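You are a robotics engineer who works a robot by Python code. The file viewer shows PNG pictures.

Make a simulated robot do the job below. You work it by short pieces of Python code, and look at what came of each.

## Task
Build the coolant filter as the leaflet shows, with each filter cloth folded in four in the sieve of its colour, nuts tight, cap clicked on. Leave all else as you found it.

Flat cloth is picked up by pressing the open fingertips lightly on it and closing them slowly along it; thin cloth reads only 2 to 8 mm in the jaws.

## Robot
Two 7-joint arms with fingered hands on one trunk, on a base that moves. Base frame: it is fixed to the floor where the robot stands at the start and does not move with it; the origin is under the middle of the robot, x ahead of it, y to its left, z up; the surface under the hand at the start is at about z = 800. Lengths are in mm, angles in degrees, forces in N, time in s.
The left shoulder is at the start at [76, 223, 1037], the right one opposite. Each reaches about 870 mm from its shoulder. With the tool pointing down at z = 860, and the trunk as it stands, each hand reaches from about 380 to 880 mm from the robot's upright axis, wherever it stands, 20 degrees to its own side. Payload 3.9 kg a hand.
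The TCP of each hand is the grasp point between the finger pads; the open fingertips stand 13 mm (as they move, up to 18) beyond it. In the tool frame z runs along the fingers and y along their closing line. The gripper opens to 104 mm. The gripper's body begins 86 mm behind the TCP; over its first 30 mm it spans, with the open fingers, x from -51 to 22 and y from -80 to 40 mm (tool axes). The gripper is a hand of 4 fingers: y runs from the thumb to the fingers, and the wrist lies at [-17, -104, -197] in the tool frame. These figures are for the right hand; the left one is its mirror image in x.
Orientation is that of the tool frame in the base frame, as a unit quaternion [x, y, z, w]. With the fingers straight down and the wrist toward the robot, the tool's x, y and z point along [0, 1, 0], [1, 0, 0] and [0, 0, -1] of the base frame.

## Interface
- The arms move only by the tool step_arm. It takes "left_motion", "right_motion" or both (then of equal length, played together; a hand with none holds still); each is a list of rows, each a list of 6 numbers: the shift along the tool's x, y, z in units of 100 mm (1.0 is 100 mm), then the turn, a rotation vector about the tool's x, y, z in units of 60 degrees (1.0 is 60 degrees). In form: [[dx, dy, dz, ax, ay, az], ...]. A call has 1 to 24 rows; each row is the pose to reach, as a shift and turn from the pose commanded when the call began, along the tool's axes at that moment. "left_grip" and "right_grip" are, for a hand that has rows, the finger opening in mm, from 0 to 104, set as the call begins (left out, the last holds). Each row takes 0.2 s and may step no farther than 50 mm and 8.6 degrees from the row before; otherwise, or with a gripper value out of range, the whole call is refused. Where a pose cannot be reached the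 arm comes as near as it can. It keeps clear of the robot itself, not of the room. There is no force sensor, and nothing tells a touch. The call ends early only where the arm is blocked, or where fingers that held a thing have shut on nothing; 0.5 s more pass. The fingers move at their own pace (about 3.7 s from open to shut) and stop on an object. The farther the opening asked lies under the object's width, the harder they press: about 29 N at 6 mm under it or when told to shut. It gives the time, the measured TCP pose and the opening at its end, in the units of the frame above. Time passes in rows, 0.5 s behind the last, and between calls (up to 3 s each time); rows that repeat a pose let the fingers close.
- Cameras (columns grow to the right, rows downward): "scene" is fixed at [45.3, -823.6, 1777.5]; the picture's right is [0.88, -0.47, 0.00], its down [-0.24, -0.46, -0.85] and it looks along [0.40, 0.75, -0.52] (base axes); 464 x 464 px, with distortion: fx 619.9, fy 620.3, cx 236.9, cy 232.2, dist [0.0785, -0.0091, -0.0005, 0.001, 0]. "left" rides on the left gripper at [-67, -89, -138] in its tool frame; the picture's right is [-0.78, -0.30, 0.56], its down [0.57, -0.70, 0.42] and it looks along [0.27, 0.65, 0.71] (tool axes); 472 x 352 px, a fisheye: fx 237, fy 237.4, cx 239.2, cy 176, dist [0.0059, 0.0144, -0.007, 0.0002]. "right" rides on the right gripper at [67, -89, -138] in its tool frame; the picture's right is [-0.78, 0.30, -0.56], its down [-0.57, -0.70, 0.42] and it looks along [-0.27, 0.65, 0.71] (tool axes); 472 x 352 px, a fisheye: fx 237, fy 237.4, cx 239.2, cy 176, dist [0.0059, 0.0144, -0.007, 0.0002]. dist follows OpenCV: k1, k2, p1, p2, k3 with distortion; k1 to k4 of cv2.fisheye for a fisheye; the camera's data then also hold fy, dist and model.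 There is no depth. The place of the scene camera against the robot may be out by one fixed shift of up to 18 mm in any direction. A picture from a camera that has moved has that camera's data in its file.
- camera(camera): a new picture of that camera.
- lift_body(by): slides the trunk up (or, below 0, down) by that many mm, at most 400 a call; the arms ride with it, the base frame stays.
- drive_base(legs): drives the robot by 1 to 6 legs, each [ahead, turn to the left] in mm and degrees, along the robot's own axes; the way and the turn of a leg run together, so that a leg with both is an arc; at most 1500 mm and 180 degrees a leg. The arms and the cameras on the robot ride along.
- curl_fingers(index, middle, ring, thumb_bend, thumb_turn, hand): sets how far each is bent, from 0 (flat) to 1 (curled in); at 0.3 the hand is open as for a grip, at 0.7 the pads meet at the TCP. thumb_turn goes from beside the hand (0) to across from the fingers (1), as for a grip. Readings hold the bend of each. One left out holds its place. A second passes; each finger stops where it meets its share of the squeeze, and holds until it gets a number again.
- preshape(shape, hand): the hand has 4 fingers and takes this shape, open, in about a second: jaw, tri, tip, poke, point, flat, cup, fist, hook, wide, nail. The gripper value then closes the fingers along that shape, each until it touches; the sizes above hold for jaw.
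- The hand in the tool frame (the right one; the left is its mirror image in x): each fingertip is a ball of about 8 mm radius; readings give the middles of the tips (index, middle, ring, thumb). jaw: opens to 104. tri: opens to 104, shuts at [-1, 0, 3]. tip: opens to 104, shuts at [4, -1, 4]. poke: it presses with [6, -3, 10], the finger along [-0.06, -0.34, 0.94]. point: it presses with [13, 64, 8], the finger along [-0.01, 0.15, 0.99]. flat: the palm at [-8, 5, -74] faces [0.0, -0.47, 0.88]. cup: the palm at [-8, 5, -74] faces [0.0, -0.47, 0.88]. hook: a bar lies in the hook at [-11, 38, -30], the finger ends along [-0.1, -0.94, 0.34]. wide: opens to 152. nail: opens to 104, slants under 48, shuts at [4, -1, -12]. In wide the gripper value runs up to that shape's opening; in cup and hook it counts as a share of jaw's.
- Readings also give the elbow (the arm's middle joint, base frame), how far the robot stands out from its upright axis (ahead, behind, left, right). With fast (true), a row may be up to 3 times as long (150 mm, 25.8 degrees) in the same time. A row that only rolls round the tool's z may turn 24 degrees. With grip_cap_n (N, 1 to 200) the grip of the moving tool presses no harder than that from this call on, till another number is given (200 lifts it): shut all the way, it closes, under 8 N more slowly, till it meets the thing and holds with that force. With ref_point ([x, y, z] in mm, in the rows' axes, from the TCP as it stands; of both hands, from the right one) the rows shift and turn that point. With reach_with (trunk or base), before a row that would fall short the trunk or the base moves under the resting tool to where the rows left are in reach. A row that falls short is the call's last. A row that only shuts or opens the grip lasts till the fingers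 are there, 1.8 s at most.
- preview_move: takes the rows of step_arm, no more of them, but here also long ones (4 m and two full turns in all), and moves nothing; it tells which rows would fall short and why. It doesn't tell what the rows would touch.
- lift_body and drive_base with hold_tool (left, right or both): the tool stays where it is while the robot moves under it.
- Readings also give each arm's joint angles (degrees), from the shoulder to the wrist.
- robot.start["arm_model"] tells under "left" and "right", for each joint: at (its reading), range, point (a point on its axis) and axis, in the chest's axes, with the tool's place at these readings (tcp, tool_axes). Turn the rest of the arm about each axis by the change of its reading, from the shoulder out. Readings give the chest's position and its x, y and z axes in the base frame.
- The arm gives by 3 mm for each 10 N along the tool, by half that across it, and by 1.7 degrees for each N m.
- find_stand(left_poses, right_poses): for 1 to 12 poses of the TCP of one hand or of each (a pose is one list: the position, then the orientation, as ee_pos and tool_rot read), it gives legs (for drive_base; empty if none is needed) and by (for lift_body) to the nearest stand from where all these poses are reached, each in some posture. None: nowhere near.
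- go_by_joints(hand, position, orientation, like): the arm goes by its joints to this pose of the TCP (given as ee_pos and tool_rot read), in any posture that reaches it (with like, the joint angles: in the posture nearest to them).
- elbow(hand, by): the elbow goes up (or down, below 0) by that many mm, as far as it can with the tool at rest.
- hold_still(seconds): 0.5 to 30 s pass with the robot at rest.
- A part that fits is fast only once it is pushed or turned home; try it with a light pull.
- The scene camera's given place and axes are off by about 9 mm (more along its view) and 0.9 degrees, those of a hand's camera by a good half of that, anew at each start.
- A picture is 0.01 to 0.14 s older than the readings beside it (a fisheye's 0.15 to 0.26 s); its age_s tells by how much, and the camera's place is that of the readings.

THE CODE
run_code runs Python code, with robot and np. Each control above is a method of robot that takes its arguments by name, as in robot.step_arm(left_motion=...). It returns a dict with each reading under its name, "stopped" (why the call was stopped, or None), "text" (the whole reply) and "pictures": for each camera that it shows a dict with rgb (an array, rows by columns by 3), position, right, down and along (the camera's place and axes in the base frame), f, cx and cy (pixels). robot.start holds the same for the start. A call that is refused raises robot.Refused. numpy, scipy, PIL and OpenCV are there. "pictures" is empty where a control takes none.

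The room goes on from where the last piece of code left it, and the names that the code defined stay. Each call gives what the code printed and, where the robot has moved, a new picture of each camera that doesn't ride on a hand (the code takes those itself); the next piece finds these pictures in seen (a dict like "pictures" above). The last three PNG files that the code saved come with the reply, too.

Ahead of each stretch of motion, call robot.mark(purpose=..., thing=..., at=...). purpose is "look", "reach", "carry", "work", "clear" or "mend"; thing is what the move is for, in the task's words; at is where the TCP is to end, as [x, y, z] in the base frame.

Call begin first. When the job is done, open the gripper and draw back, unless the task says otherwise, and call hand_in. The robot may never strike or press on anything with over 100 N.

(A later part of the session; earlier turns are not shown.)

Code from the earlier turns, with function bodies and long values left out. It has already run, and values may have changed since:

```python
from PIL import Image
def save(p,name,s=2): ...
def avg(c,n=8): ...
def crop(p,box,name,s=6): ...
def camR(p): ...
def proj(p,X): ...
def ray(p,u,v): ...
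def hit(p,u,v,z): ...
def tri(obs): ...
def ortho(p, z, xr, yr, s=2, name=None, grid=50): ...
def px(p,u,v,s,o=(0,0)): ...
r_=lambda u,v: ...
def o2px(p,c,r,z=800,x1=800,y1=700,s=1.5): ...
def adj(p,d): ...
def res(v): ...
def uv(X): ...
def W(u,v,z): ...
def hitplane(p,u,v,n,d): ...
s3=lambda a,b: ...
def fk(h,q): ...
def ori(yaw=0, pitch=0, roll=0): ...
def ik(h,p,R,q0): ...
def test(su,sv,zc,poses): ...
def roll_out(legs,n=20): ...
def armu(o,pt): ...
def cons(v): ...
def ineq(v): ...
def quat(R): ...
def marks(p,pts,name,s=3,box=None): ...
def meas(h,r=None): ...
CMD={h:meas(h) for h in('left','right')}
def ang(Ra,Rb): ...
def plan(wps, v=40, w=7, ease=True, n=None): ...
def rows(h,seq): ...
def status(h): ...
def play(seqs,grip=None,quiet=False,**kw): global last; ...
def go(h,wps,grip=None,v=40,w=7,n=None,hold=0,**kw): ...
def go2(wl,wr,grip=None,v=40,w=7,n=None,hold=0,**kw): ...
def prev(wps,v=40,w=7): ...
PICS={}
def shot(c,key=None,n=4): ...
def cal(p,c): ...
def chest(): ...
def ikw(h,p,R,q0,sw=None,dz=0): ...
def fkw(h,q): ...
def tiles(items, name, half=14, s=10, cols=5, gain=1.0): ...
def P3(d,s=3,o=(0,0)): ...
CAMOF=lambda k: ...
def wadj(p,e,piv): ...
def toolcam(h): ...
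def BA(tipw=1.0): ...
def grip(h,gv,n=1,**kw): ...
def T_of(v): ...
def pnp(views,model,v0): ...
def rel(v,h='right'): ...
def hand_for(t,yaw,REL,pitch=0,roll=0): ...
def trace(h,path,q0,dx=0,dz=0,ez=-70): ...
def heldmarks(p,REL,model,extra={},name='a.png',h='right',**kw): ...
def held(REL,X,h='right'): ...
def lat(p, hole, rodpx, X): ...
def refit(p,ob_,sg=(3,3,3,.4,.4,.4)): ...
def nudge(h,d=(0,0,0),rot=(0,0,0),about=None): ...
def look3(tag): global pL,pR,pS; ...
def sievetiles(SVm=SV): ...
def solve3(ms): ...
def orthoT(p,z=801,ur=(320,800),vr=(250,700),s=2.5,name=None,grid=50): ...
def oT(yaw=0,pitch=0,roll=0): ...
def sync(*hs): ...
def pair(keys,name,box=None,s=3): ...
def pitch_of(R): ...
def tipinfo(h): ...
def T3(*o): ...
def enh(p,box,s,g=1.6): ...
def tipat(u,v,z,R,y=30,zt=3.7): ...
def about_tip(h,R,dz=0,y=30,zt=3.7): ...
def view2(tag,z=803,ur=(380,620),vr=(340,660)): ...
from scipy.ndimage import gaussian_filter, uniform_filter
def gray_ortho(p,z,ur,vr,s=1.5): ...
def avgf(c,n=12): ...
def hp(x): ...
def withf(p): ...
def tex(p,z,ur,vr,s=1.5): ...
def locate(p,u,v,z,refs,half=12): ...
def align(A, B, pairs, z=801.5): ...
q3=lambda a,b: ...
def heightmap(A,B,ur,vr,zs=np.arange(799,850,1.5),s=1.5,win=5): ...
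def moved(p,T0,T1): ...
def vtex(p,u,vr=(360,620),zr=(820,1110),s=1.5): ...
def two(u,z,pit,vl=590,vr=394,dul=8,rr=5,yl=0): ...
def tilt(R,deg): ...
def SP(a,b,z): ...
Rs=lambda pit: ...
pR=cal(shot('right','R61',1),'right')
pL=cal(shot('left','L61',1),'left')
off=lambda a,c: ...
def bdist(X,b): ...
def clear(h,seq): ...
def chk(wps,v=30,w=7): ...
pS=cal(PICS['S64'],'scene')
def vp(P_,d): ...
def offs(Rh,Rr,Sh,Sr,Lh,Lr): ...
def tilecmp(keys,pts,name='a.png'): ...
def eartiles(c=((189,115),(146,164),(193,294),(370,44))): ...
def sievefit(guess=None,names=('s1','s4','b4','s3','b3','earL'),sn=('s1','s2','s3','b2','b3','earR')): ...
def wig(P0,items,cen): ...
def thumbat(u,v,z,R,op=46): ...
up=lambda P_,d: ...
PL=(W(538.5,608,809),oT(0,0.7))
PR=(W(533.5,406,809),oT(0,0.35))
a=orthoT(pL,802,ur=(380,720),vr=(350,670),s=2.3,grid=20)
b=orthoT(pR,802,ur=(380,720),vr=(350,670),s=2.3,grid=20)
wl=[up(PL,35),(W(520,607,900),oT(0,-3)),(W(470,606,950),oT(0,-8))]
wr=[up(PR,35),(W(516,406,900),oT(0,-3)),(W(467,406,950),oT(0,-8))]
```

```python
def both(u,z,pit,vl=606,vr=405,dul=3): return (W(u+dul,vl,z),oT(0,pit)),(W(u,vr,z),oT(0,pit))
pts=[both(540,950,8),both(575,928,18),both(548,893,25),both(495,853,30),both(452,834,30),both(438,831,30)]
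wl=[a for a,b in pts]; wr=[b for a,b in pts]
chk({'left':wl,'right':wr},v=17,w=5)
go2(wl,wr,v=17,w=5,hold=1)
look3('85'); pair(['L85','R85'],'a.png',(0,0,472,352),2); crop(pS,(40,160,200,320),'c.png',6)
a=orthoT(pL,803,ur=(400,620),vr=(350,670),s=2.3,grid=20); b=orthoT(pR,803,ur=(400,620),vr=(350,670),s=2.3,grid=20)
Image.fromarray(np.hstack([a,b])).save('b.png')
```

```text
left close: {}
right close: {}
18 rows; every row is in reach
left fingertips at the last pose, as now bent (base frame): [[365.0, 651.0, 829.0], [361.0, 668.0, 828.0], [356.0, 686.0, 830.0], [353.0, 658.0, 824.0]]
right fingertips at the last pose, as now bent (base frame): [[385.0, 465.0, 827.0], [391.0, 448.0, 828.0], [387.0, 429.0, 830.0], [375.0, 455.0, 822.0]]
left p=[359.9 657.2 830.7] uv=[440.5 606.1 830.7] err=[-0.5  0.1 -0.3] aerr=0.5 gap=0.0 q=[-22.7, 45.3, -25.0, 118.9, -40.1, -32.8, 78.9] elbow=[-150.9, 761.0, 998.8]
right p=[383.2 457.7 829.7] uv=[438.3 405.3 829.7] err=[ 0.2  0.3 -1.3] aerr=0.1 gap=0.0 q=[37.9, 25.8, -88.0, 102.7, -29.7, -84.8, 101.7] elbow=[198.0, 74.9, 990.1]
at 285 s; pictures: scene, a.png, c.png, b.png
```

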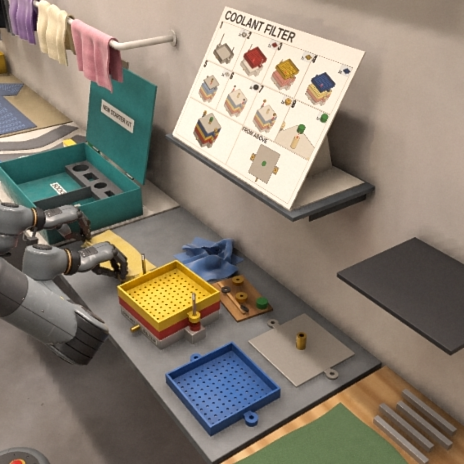

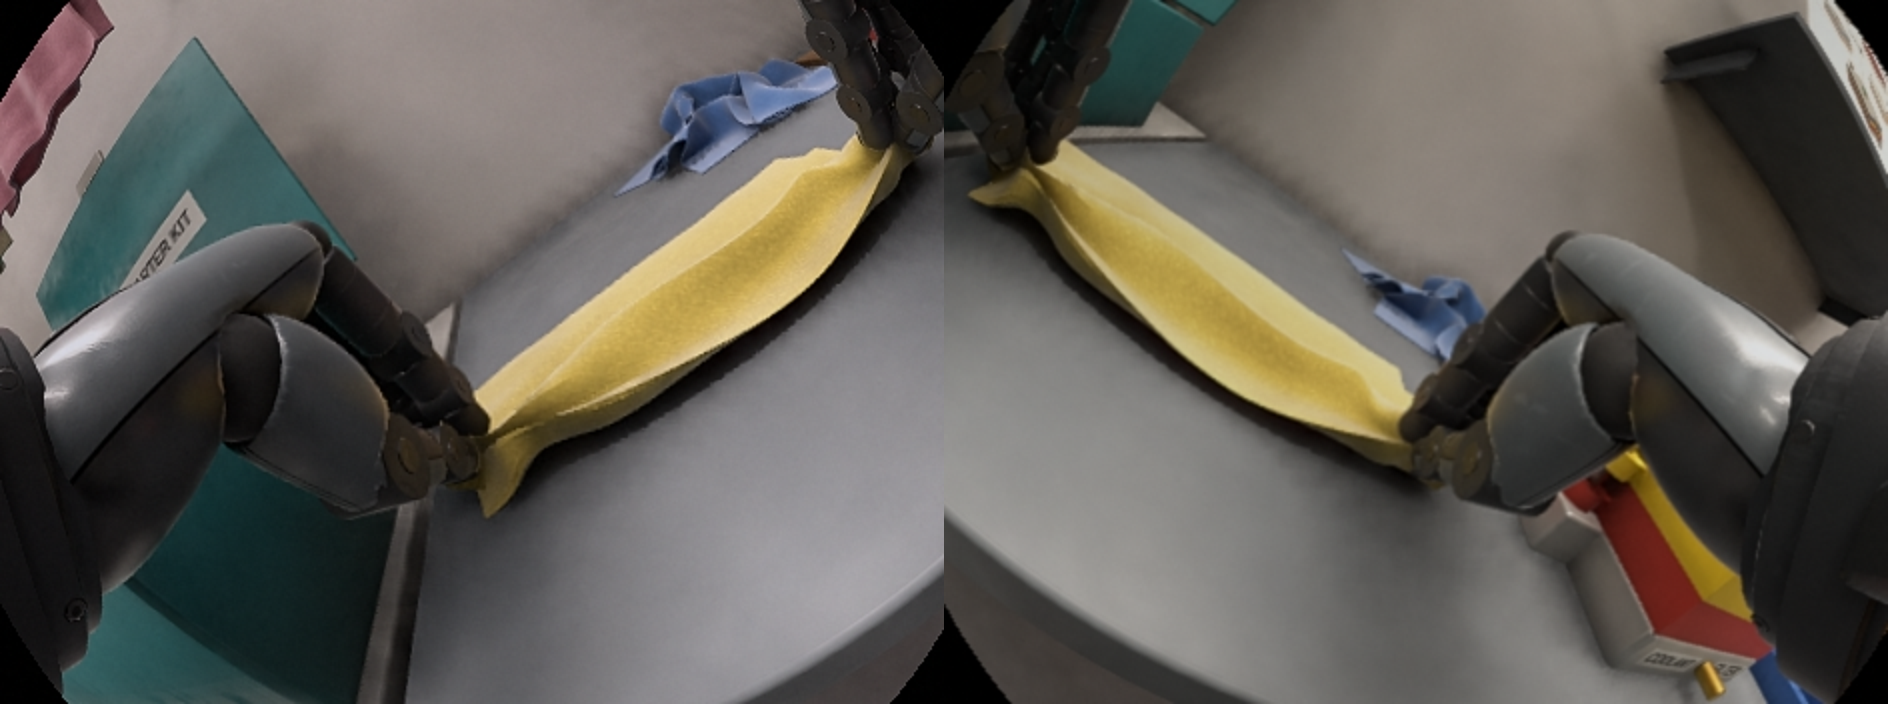

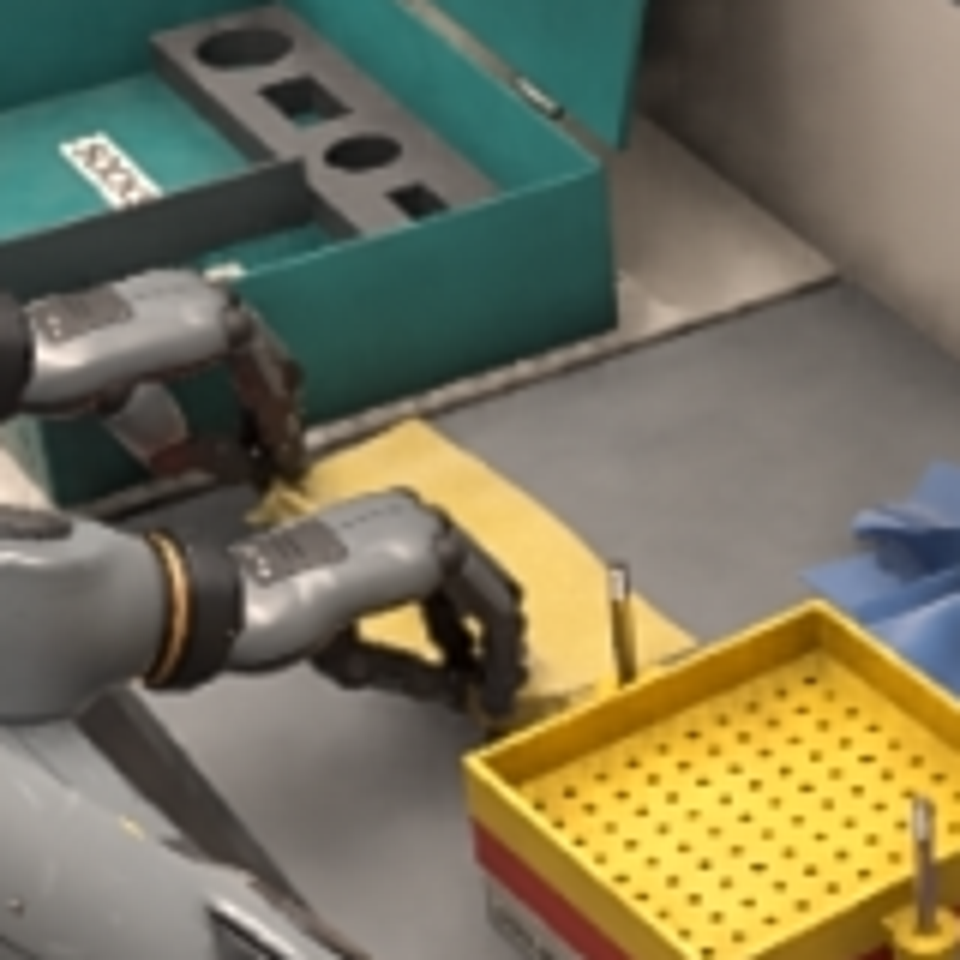

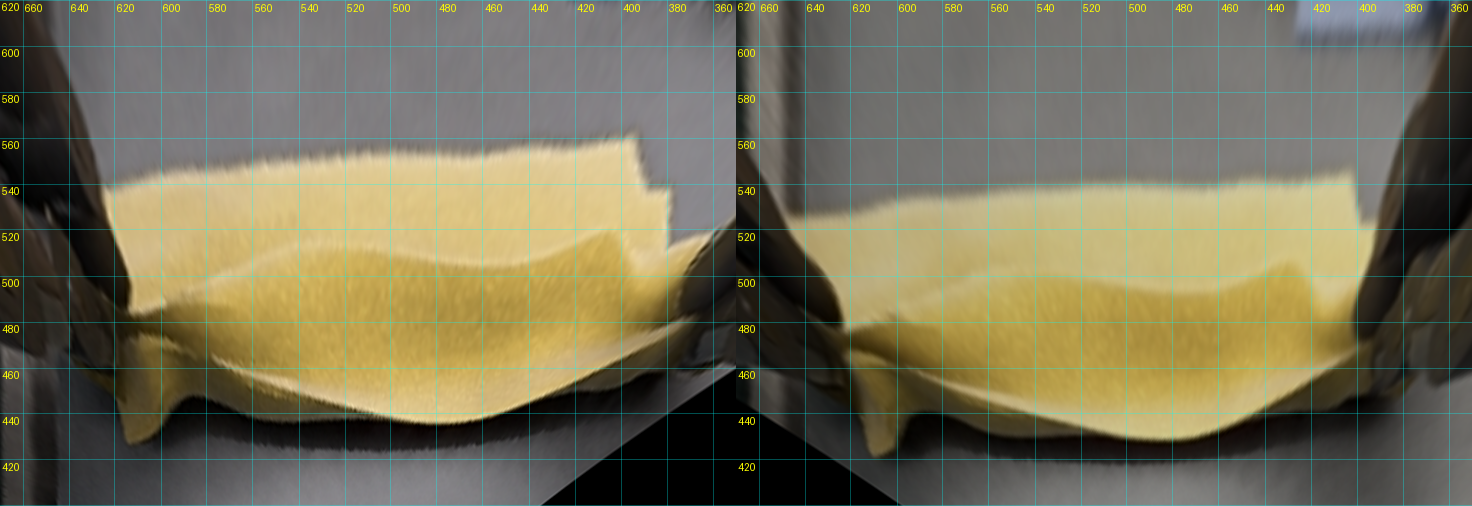

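```python
pl,Rl=CMD['left']; pr,Rr=CMD['right']
path=[(0,0)]*6+[(-4,0.5),(-12,2),(-22,5),(-30,14),(-33,32),(-30,55),(-22,78)]
pits=[30]*9+[28,24,18,12]
sL=[(pl+W(a,0,c),oT(0,q)) for (a,c),q in zip(path,pits)]; sR=[(pr+W(a,0,c),oT(0,q)) for (a,c),q in zip(path,pits)]
print(clear('left',sL),clear('right',sR))
robot.mark(purpose='clear',thing='yellow filter cloth',at=[float(x) for x in sR[-1][0]])
play({'left':sL,'right':sR},{'left':30,'right':30})
look3('86'); pair(['L86','R86'],'a.png',(0,0,472,352),2); crop(pS,(40,160,200,320),'c.png',6)
a=orthoT(pL,804,ur=(380,620),vr=(350,670),s=2.3,grid=20); b=orthoT(pR,804,ur=(380,620),vr=(350,670),s=2.3,grid=20)
Image.fromarray(np.hstack([a,b])).save('b.png')
```

```text
{} {}
left p=[337.4 653.9 909.4] uv=[417.8 605.7 909.4] err=[-1.2 -0.4  0.4] aerr=0.3 gap=30.9 q=[-14.0, 69.5, -21.6, 140.6, 6.7, -58.0, 66.1] elbow=[-98.1, 841.1, 1088.9]
right p=[360.7 454.6 908.1] uv=[415.5 405.1 908.1] err=[-0.5  0.  -0.9] aerr=0.5 gap=30.9 q=[39.6, 25.3, -73.8, 119.3, -5.1, -96.3, 84.3] elbow=[209.8, 80.1, 999.9]
at 289 s; pictures: scene, a.png, c.png, b.png
```

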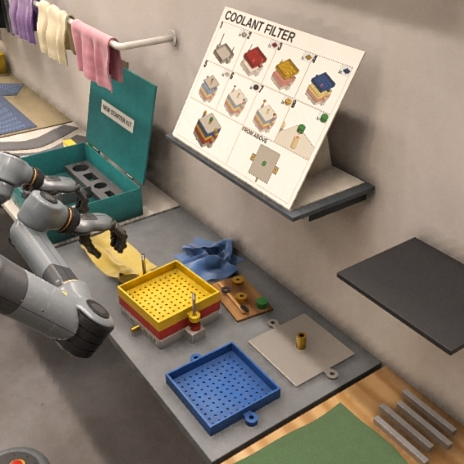

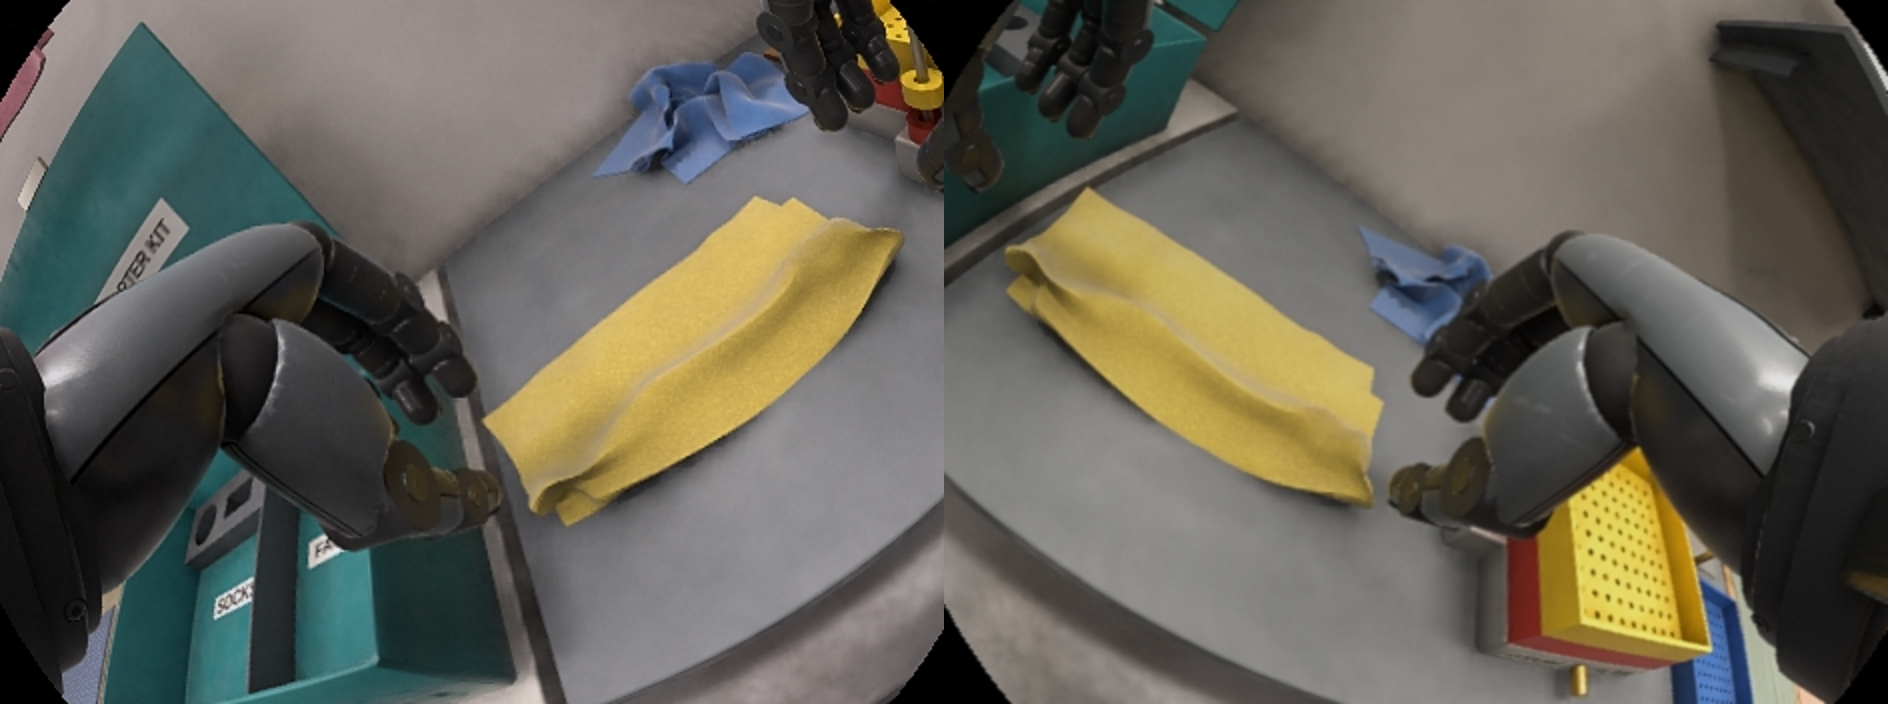

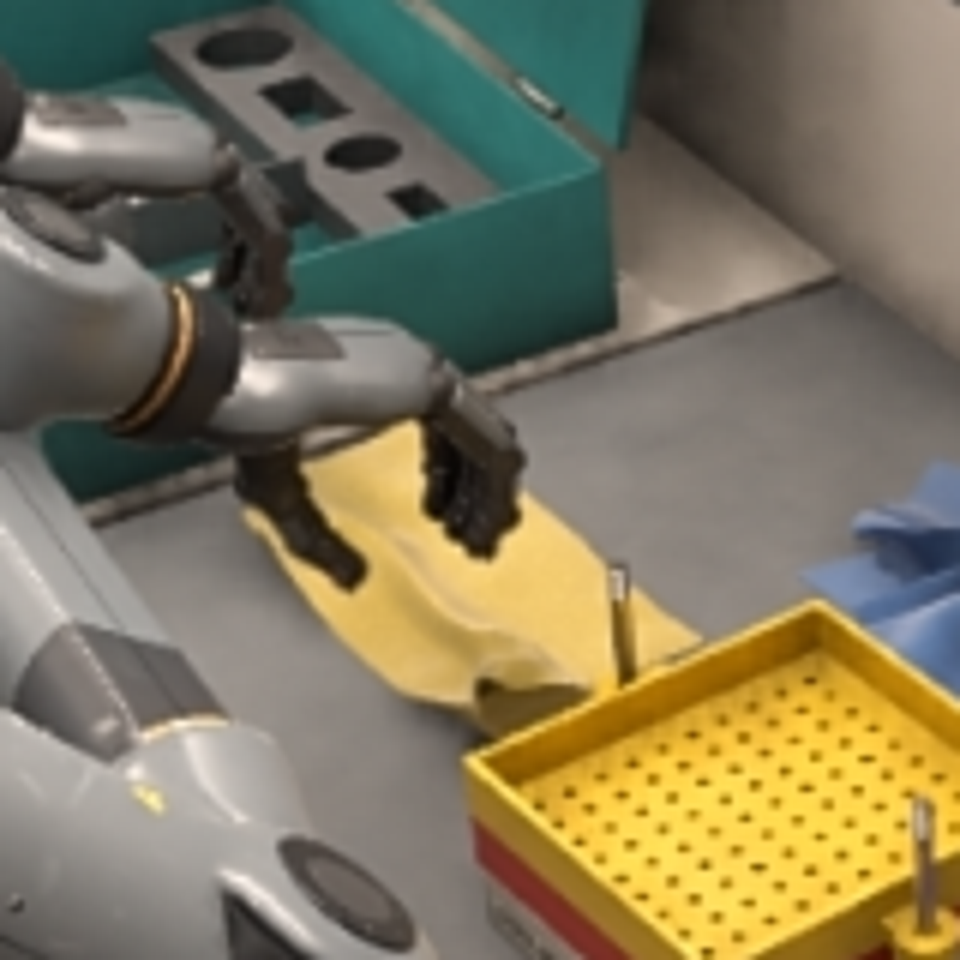

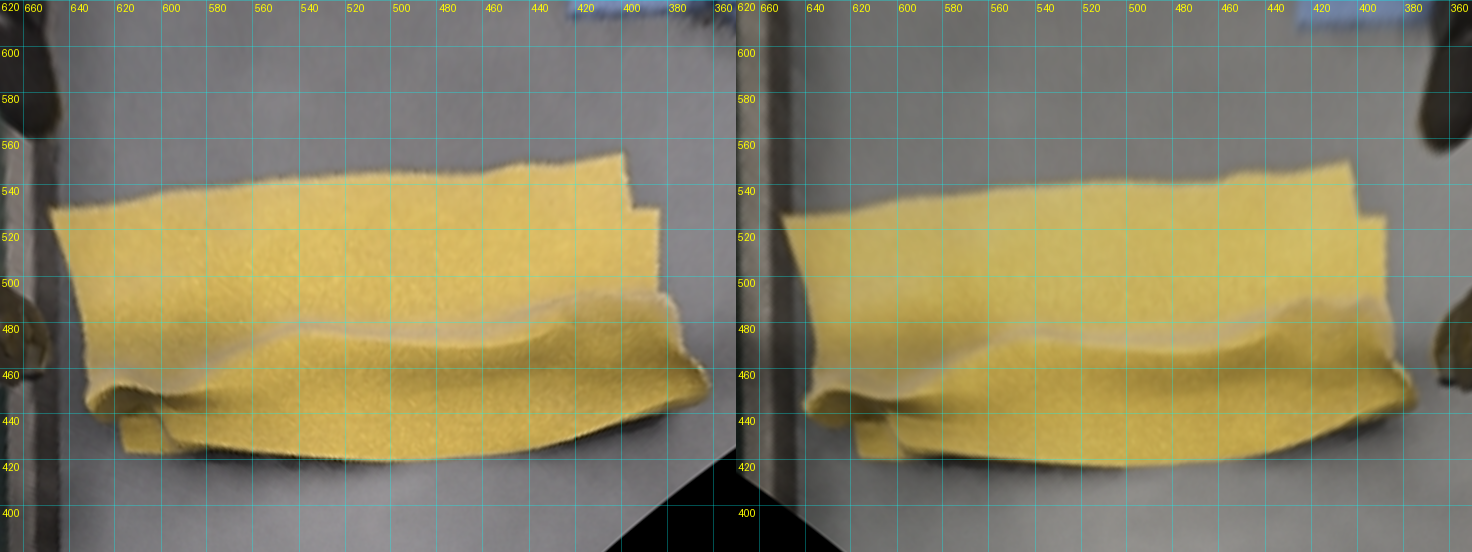

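```python
A=avgf('left',16); B=avgf('right',16); S=avgf('scene',12)
def flat(im,s=14):
    g=im.astype(float).mean(2); h=gaussian_filter(g,1.5)-gaussian_filter(g,s); return np.clip(128+h*22,0,255).astype(np.uint8)
a=orthoT(A,804,ur=(400,580),vr=(360,660),s=2.4,grid=1000); b=orthoT(B,804,ur=(400,580),vr=(360,660),s=2.4,grid=1000)
Image.fromarray(np.vstack([np.hstack([a,b]),np.repeat(np.hstack([flat(a),flat(b)])[...,None],3,2)])).save('b.png')
Image.fromarray(np.hstack([enh(A,(235,195,335,275),7),enh(B,(20,85,120,165),7)])).save('a.png')
B2=align(A,B,[(px(A,487,421,2)[1:],px(B,1087-944,187,2)[1:]),(px(A,756,197,2)[1:],px(B,1373-944,369,2)[1:]),(px(A,796,197,2)[1:],px(B,1383-944,402,2)[1:])],z=802.5)
Hm,Q=heightmap(A,B2,(410,560),(380,650),zs=np.arange(799,845,1.5))
print('v   ',' '.join(f'{v:4d}' for v in range(635,380,-15)))
for u_ in range(548,412,-8): print(u_,' ',' '.join(f"{Hm[int((560-u_)*1.5),int((650-v)*1.5)]:4.0f}" if Q[int((560-u_)*1.5),int((650-v)*1.5)]>.45 else '   .' for v in range(635,380,-15)))
```

```text
[ 0.01 -2.95  0.56 -0.46 -0.16  0.01] [-0.   0.2 -0.4 -0.7  0.5  0.6]
v     635  620  605  590  575  560  545  530  515  500  485  470  455  440  425  410  395
548    842  836    .    .    .    .    .    .    .    .    .    .    .    .    .    .  800
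540      .  840    .    .    .    .    .    .    .    .    .    .    .    .    .    .  802
532      .  840    .    .    .    .    .    .    .    .    .    .    .    .    .    .  802
524      .  841    .    .    .    .    .    .    .    .  834    .    .  799    .    .    .
516    844  841  844    .    .    .    .    .    .  810    .    .    .  799  800  799  799
508    799    .  810    .    .    .    .    .    .    .    .    .    .  799    .  799    .
500    844    .  814    .    .    .    .    .    .    .    .    .    .  799    .    .    .
492    842    .    .    .    .    .    .    .    .    .    .    .    .    .    .    .    .
484    842    .    .    .    .    .    .    .    .    .    .    .    .    .    .    .    .
476    842    .    .    .    .    .    .    .    .    .    .    .  799  802    .  838    .
468    842    .    .    .  811    .    .    .    .    .    .    .  808  806    .  832    .
460    844    .    .    .    .    .    .    .    .    .    .    .  832  806    .    .    .
452    804  824    .  799    .    .    .    .    .    .    .    .    .  799    .    .  826
444      .  810    .    .    .    .  820    .  824    .    .    .    .    .  802  802  829
436      .    .    .    .    .    .  822    .    .    .  832    .    .    .  799  799  812
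428      .    .    .  808    .    .    .    .    .    .    .    .    .    .    .  799  799
420    841    .    .    .  799    .    .    .    .    .    .    .    .  799    .  805  808
at 289 s; pictures: b.png, a.png
```

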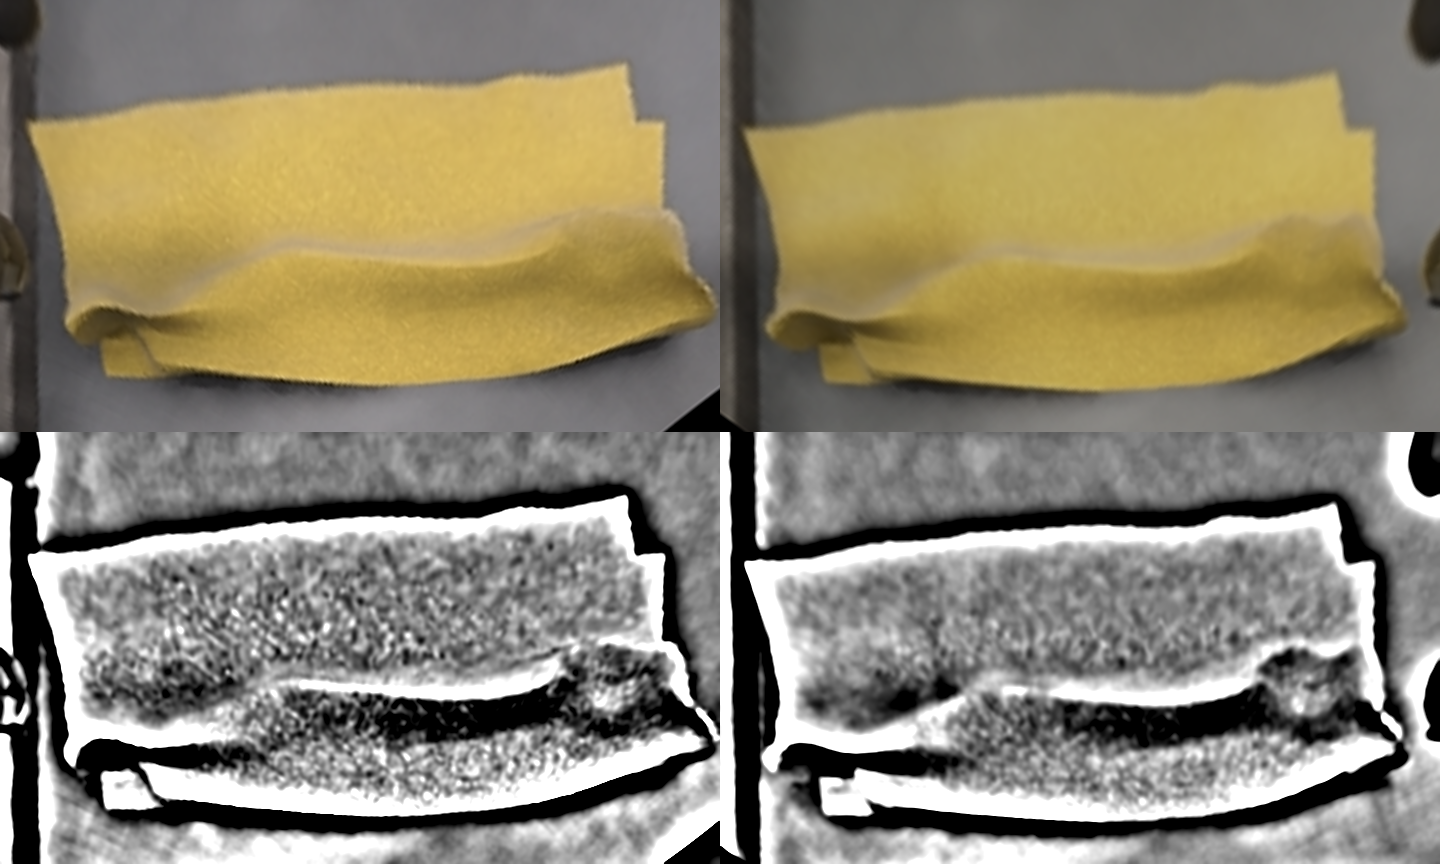

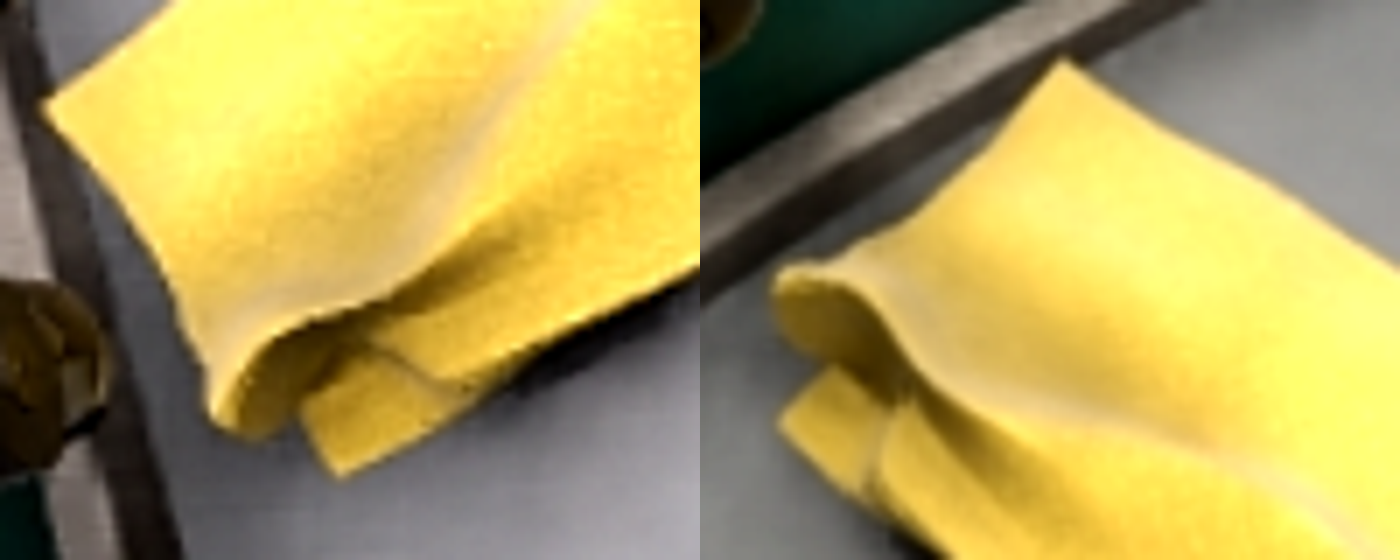

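```python
Rm=oT(96,0.5); Pm=W(483,511,811)
wr=[(W(440,440,915),oT(40,5)),(W(478,503,872),oT(86,0)),(Pm+[0,0,13],Rm)]
wl=[(W(400,625,935),oT(-10,8)),(W(385,645,950),oT(-22,2)),(W(385,648,950),oT(-25,0))]
chk({'left':wl,'right':wr},v=30,w=7)
robot.mark(purpose='reach',thing='yellow filter cloth, middle of the strip',at=[float(x) for x in Pm])
go2(wl,wr,grip={'right':54},v=30,w=7,hold=1); tipinfo('right')
look3('87'); pair(['L87','R87'],'a.png',(0,0,472,352),2)
Image.fromarray(orthoT(pR,804,ur=(380,580),vr=(350,670),s=2.8,grid=20)).save('c.png')
```

```text
left close: {}
right close: {}
16 rows; every row is in reach
left fingertips at the last pose, as now bent (base frame): [[318.0, 676.0, 946.0], [324.0, 695.0, 946.0], [330.0, 714.0, 949.0], [276.0, 699.0, 947.0]]
right fingertips at the last pose, as now bent (base frame): [[400.0, 589.0, 819.0], [419.0, 594.0, 819.0], [439.0, 598.0, 823.0], [420.0, 545.0, 820.0]]
left p=[299.3 691.5 950. ] uv=[384.7 647.9 950. ] err=[-0.2 -0.2  0. ] aerr=0.4 gap=30.9 q=[-46.7, 93.6, 26.4, 141.2, 63.5, -38.5, 28.1] elbow=[-114.0, 857.9, 1236.0]
right p=[413.8 568.6 822.3] uv=[482.7 511.4 822.3] err=[-0.4  0.4 -1.7] aerr=0.5 gap=52.7 q=[64.3, 14.9, -70.4, 72.3, 87.9, -52.1, -38.6] elbow=[279.0, 169.9, 1088.9]
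right pitch [96.03  0.9  -0.22] tips y [ 34.3  34.6  34.7 -36.5] tip z [818.6 819.2 822.4 818.6]
at 293 s; pictures: scene, a.png, c.png
```

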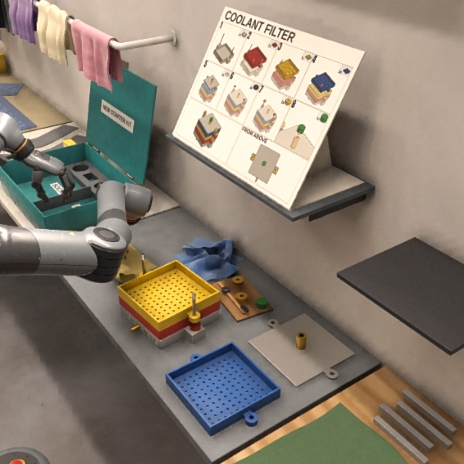

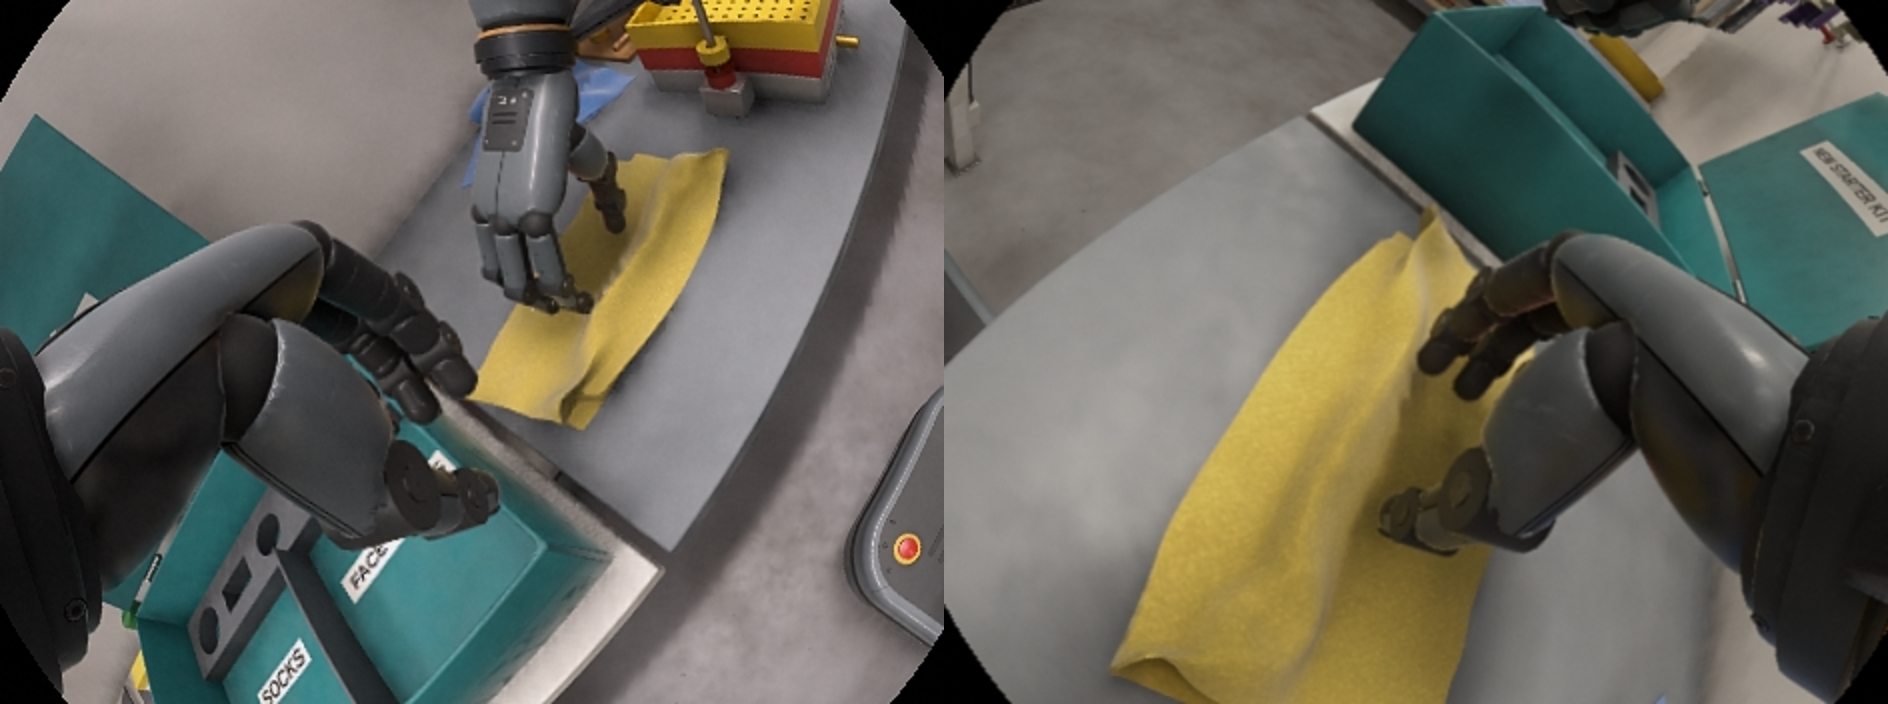

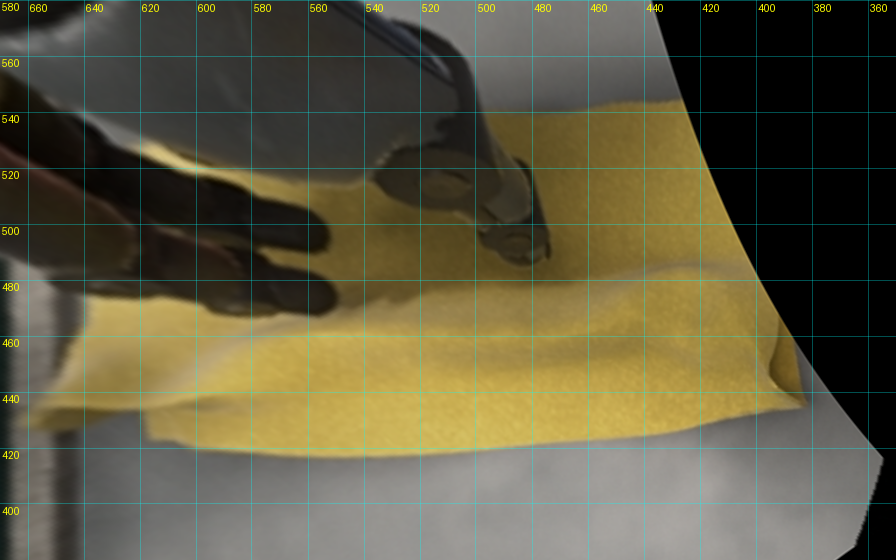

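```python
Rm=oT(96,0.3); Pm=W(486,511,810.7)
go('right',(Pm,Rm),n=3,hold=1); tipinfo('right')
grip('right',0,n=11); tipinfo('right')
PICS['R88a']=shot('right'); PICS['L88a']=shot('left')
robot.mark(purpose='work',thing='yellow filter cloth, second fold',at=[float(x) for x in Pm+[0,0,165]])
go('right',(Pm+[0,0,45],Rm),v=14)
last=robot.lift_body(by=120); sync('left','right'); print(status('right'),last['chest position'])
look3('88'); pair(['L88a','R88a'],'a.png',(0,0,472,352),2); pair(['L88','R88'],'b.png',(0,0,472,352),2); crop(pS,(40,140,220,320),'c.png',6)
```

```text
right p=[416.5 569.7 813.3] uv=[485.5 512.2 813.3] err=[-0.6  1.1  2.6] aerr=0.5 gap=53.0 q=[64.0, 13.4, -70.6, 69.6, 87.9, -51.9, -40.2] elbow=[276.2, 177.0, 1086.2]
right pitch [96.03  0.53 -0.41] tips y [ 34.3  34.4  34.7 -36.5] tip z [809.3 809.8 813.3 809.9]
right p=[417.2 570.6 814.7] uv=[486.3 513.  814.7] err=[0.1 2.  4. ] aerr=0.6 gap=0.0 q=[64.1, 13.4, -70.5, 69.7, 87.9, -51.9, -40.1] elbow=[277.1, 177.3, 1086.1]
right pitch [96.03  0.63 -0.54] tips y [  0.7   5.    0.9 -14.5] tip z [810.4 811.  813.5 811.3]
right p=[416.6 569.  854.4] uv=[485.5 511.5 854.4] err=[-0.5  0.4 -1.3] aerr=0.2 gap=0.0 q=[67.1, 16.9, -69.7, 75.5, 88.9, -54.0, -35.7] elbow=[285.9, 164.9, 1105.0]
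right p=[417.1 569.4 974.3] uv=[486.1 511.8 974.3] err=[0. 0. 0.] aerr=0.0 gap=0.0 q=[67.1, 16.8, -69.7, 75.4, 88.9, -54.1, -35.7] elbow=[286.1, 166.0, 1224.8] [-93.5, 348.6, 1319.6]
at 303 s; pictures: scene, a.png, b.png, c.png
```

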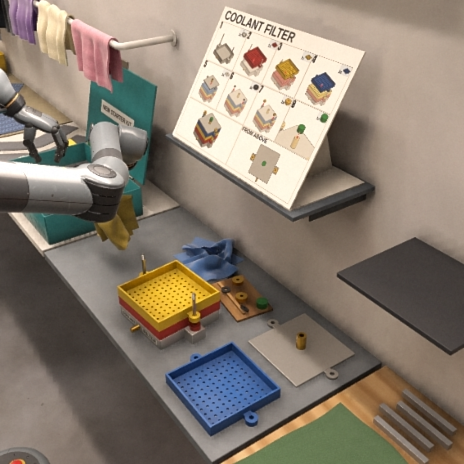

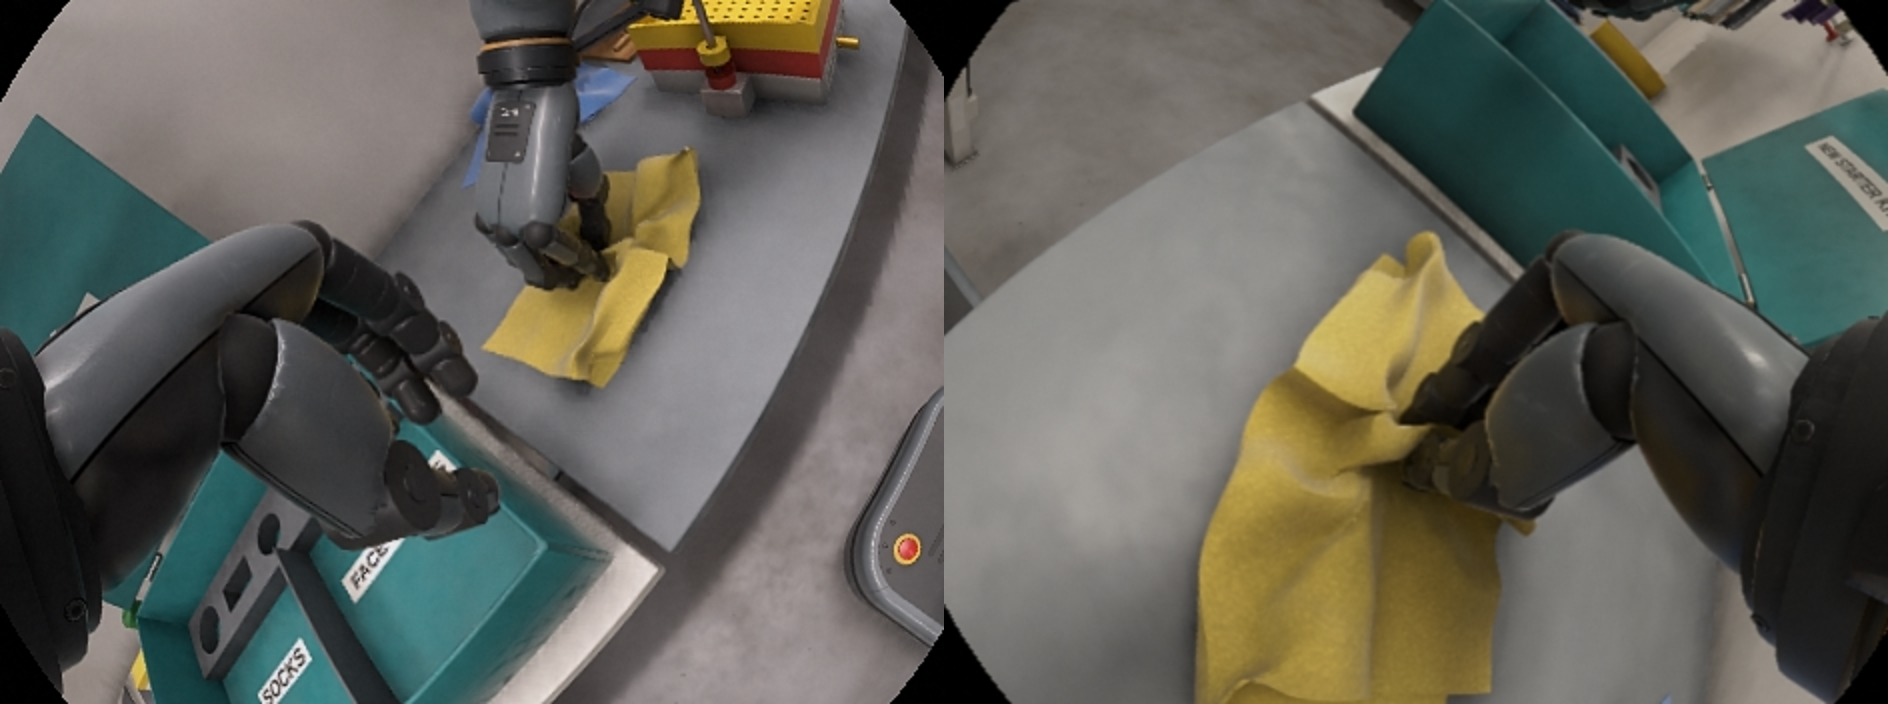

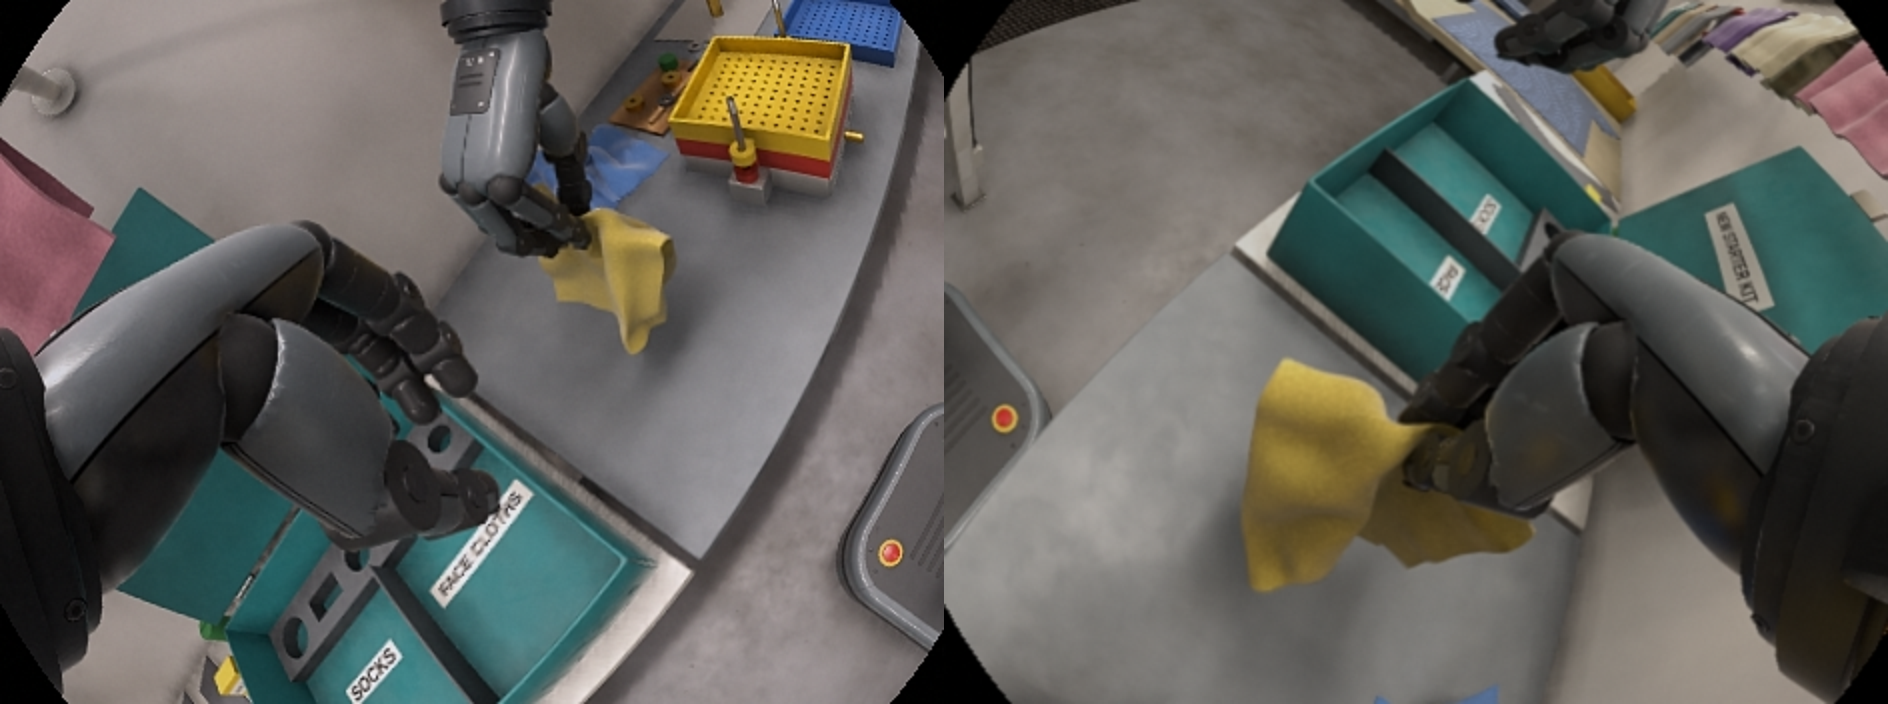

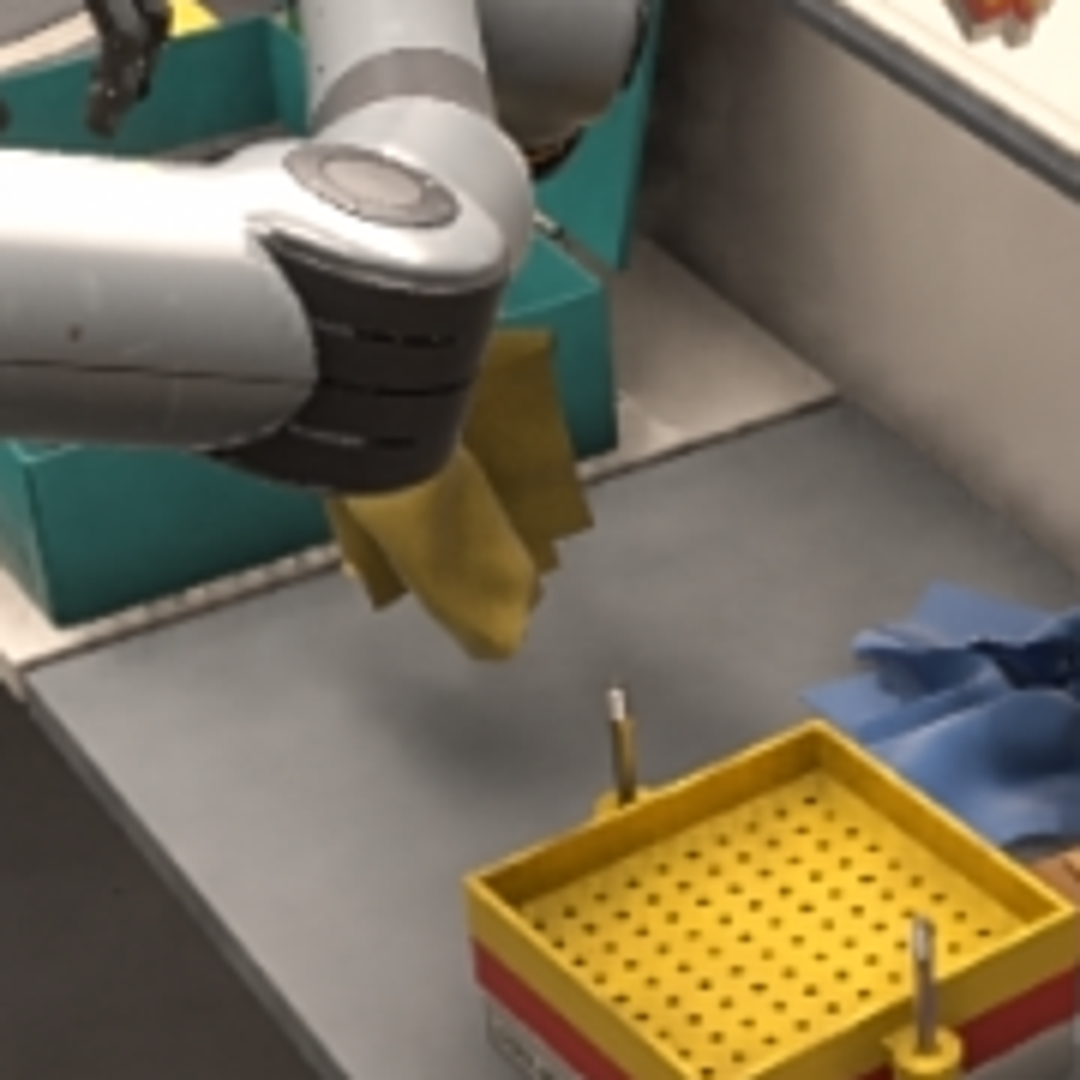

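```python
Image.fromarray(np.hstack([enh(pL,(255,85,355,185),7),enh(pR,(140,165,310,305),5)])).save('a.png')
Image.fromarray(enh(pS,(85,185,150,260),12)).save('c.png')
t,R=meas('right'); o=(40,140)
for nm,obs in [('kink',[px(pR,1285-944,361,2),px(pL,668,238,2)]),('tubeT',[px(pR,1262-944,591,2),px(pS,480,658,6,o)]),('tubeF',[px(pL,635,353,2),px(pS,345,570,6,o)]),('tubeF2',[px(pL,665,320,2),px(pS,375,610,6,o)]),('openT',[px(pR,1410-944,567,2),px(pS,594,524,6,o)]),('openTb',[px(pR,1410-944,567,2),px(pS,557,568,6,o)]),('top',[px(pR,1532-944,535,2),px(pS,552,332,6,o)]),('openF',[px(pL,556,301,2),px(pS,557,568,6,o)])]:
    X,rs=tri(obs); print(nm,uv(X),rs,(R.T@(X-t)).round(0))
```

```text
kink [423.  492.5 975.4] [3.9 3.9] [ 65. -13.  -1.]
tubeT [479.2 447.  863.6] [8.2 8.2] [ 14. -65. 110.]
tubeF [451.  539.2 869.4] [1.4 1.4] [ 32.  30. 105.]
tubeF2 [446.9 502.2 867.8] [0.2 0.2] [ 40.  -6. 106.]
openT [553.3 499.5 875.8] [0.9 0.9] [-65. -20.  99.]
openTb [546.9 504.5 860.7] [11.7 11.7] [-59. -14. 114.]
top [543.3 498.7 979.2] [0.2 0.2] [-56. -19.  -5.]
openF [553.  524.8 850.2] [10.9 10.9] [-68.   5. 124.]
at 303 s; pictures: a.png, c.png
```

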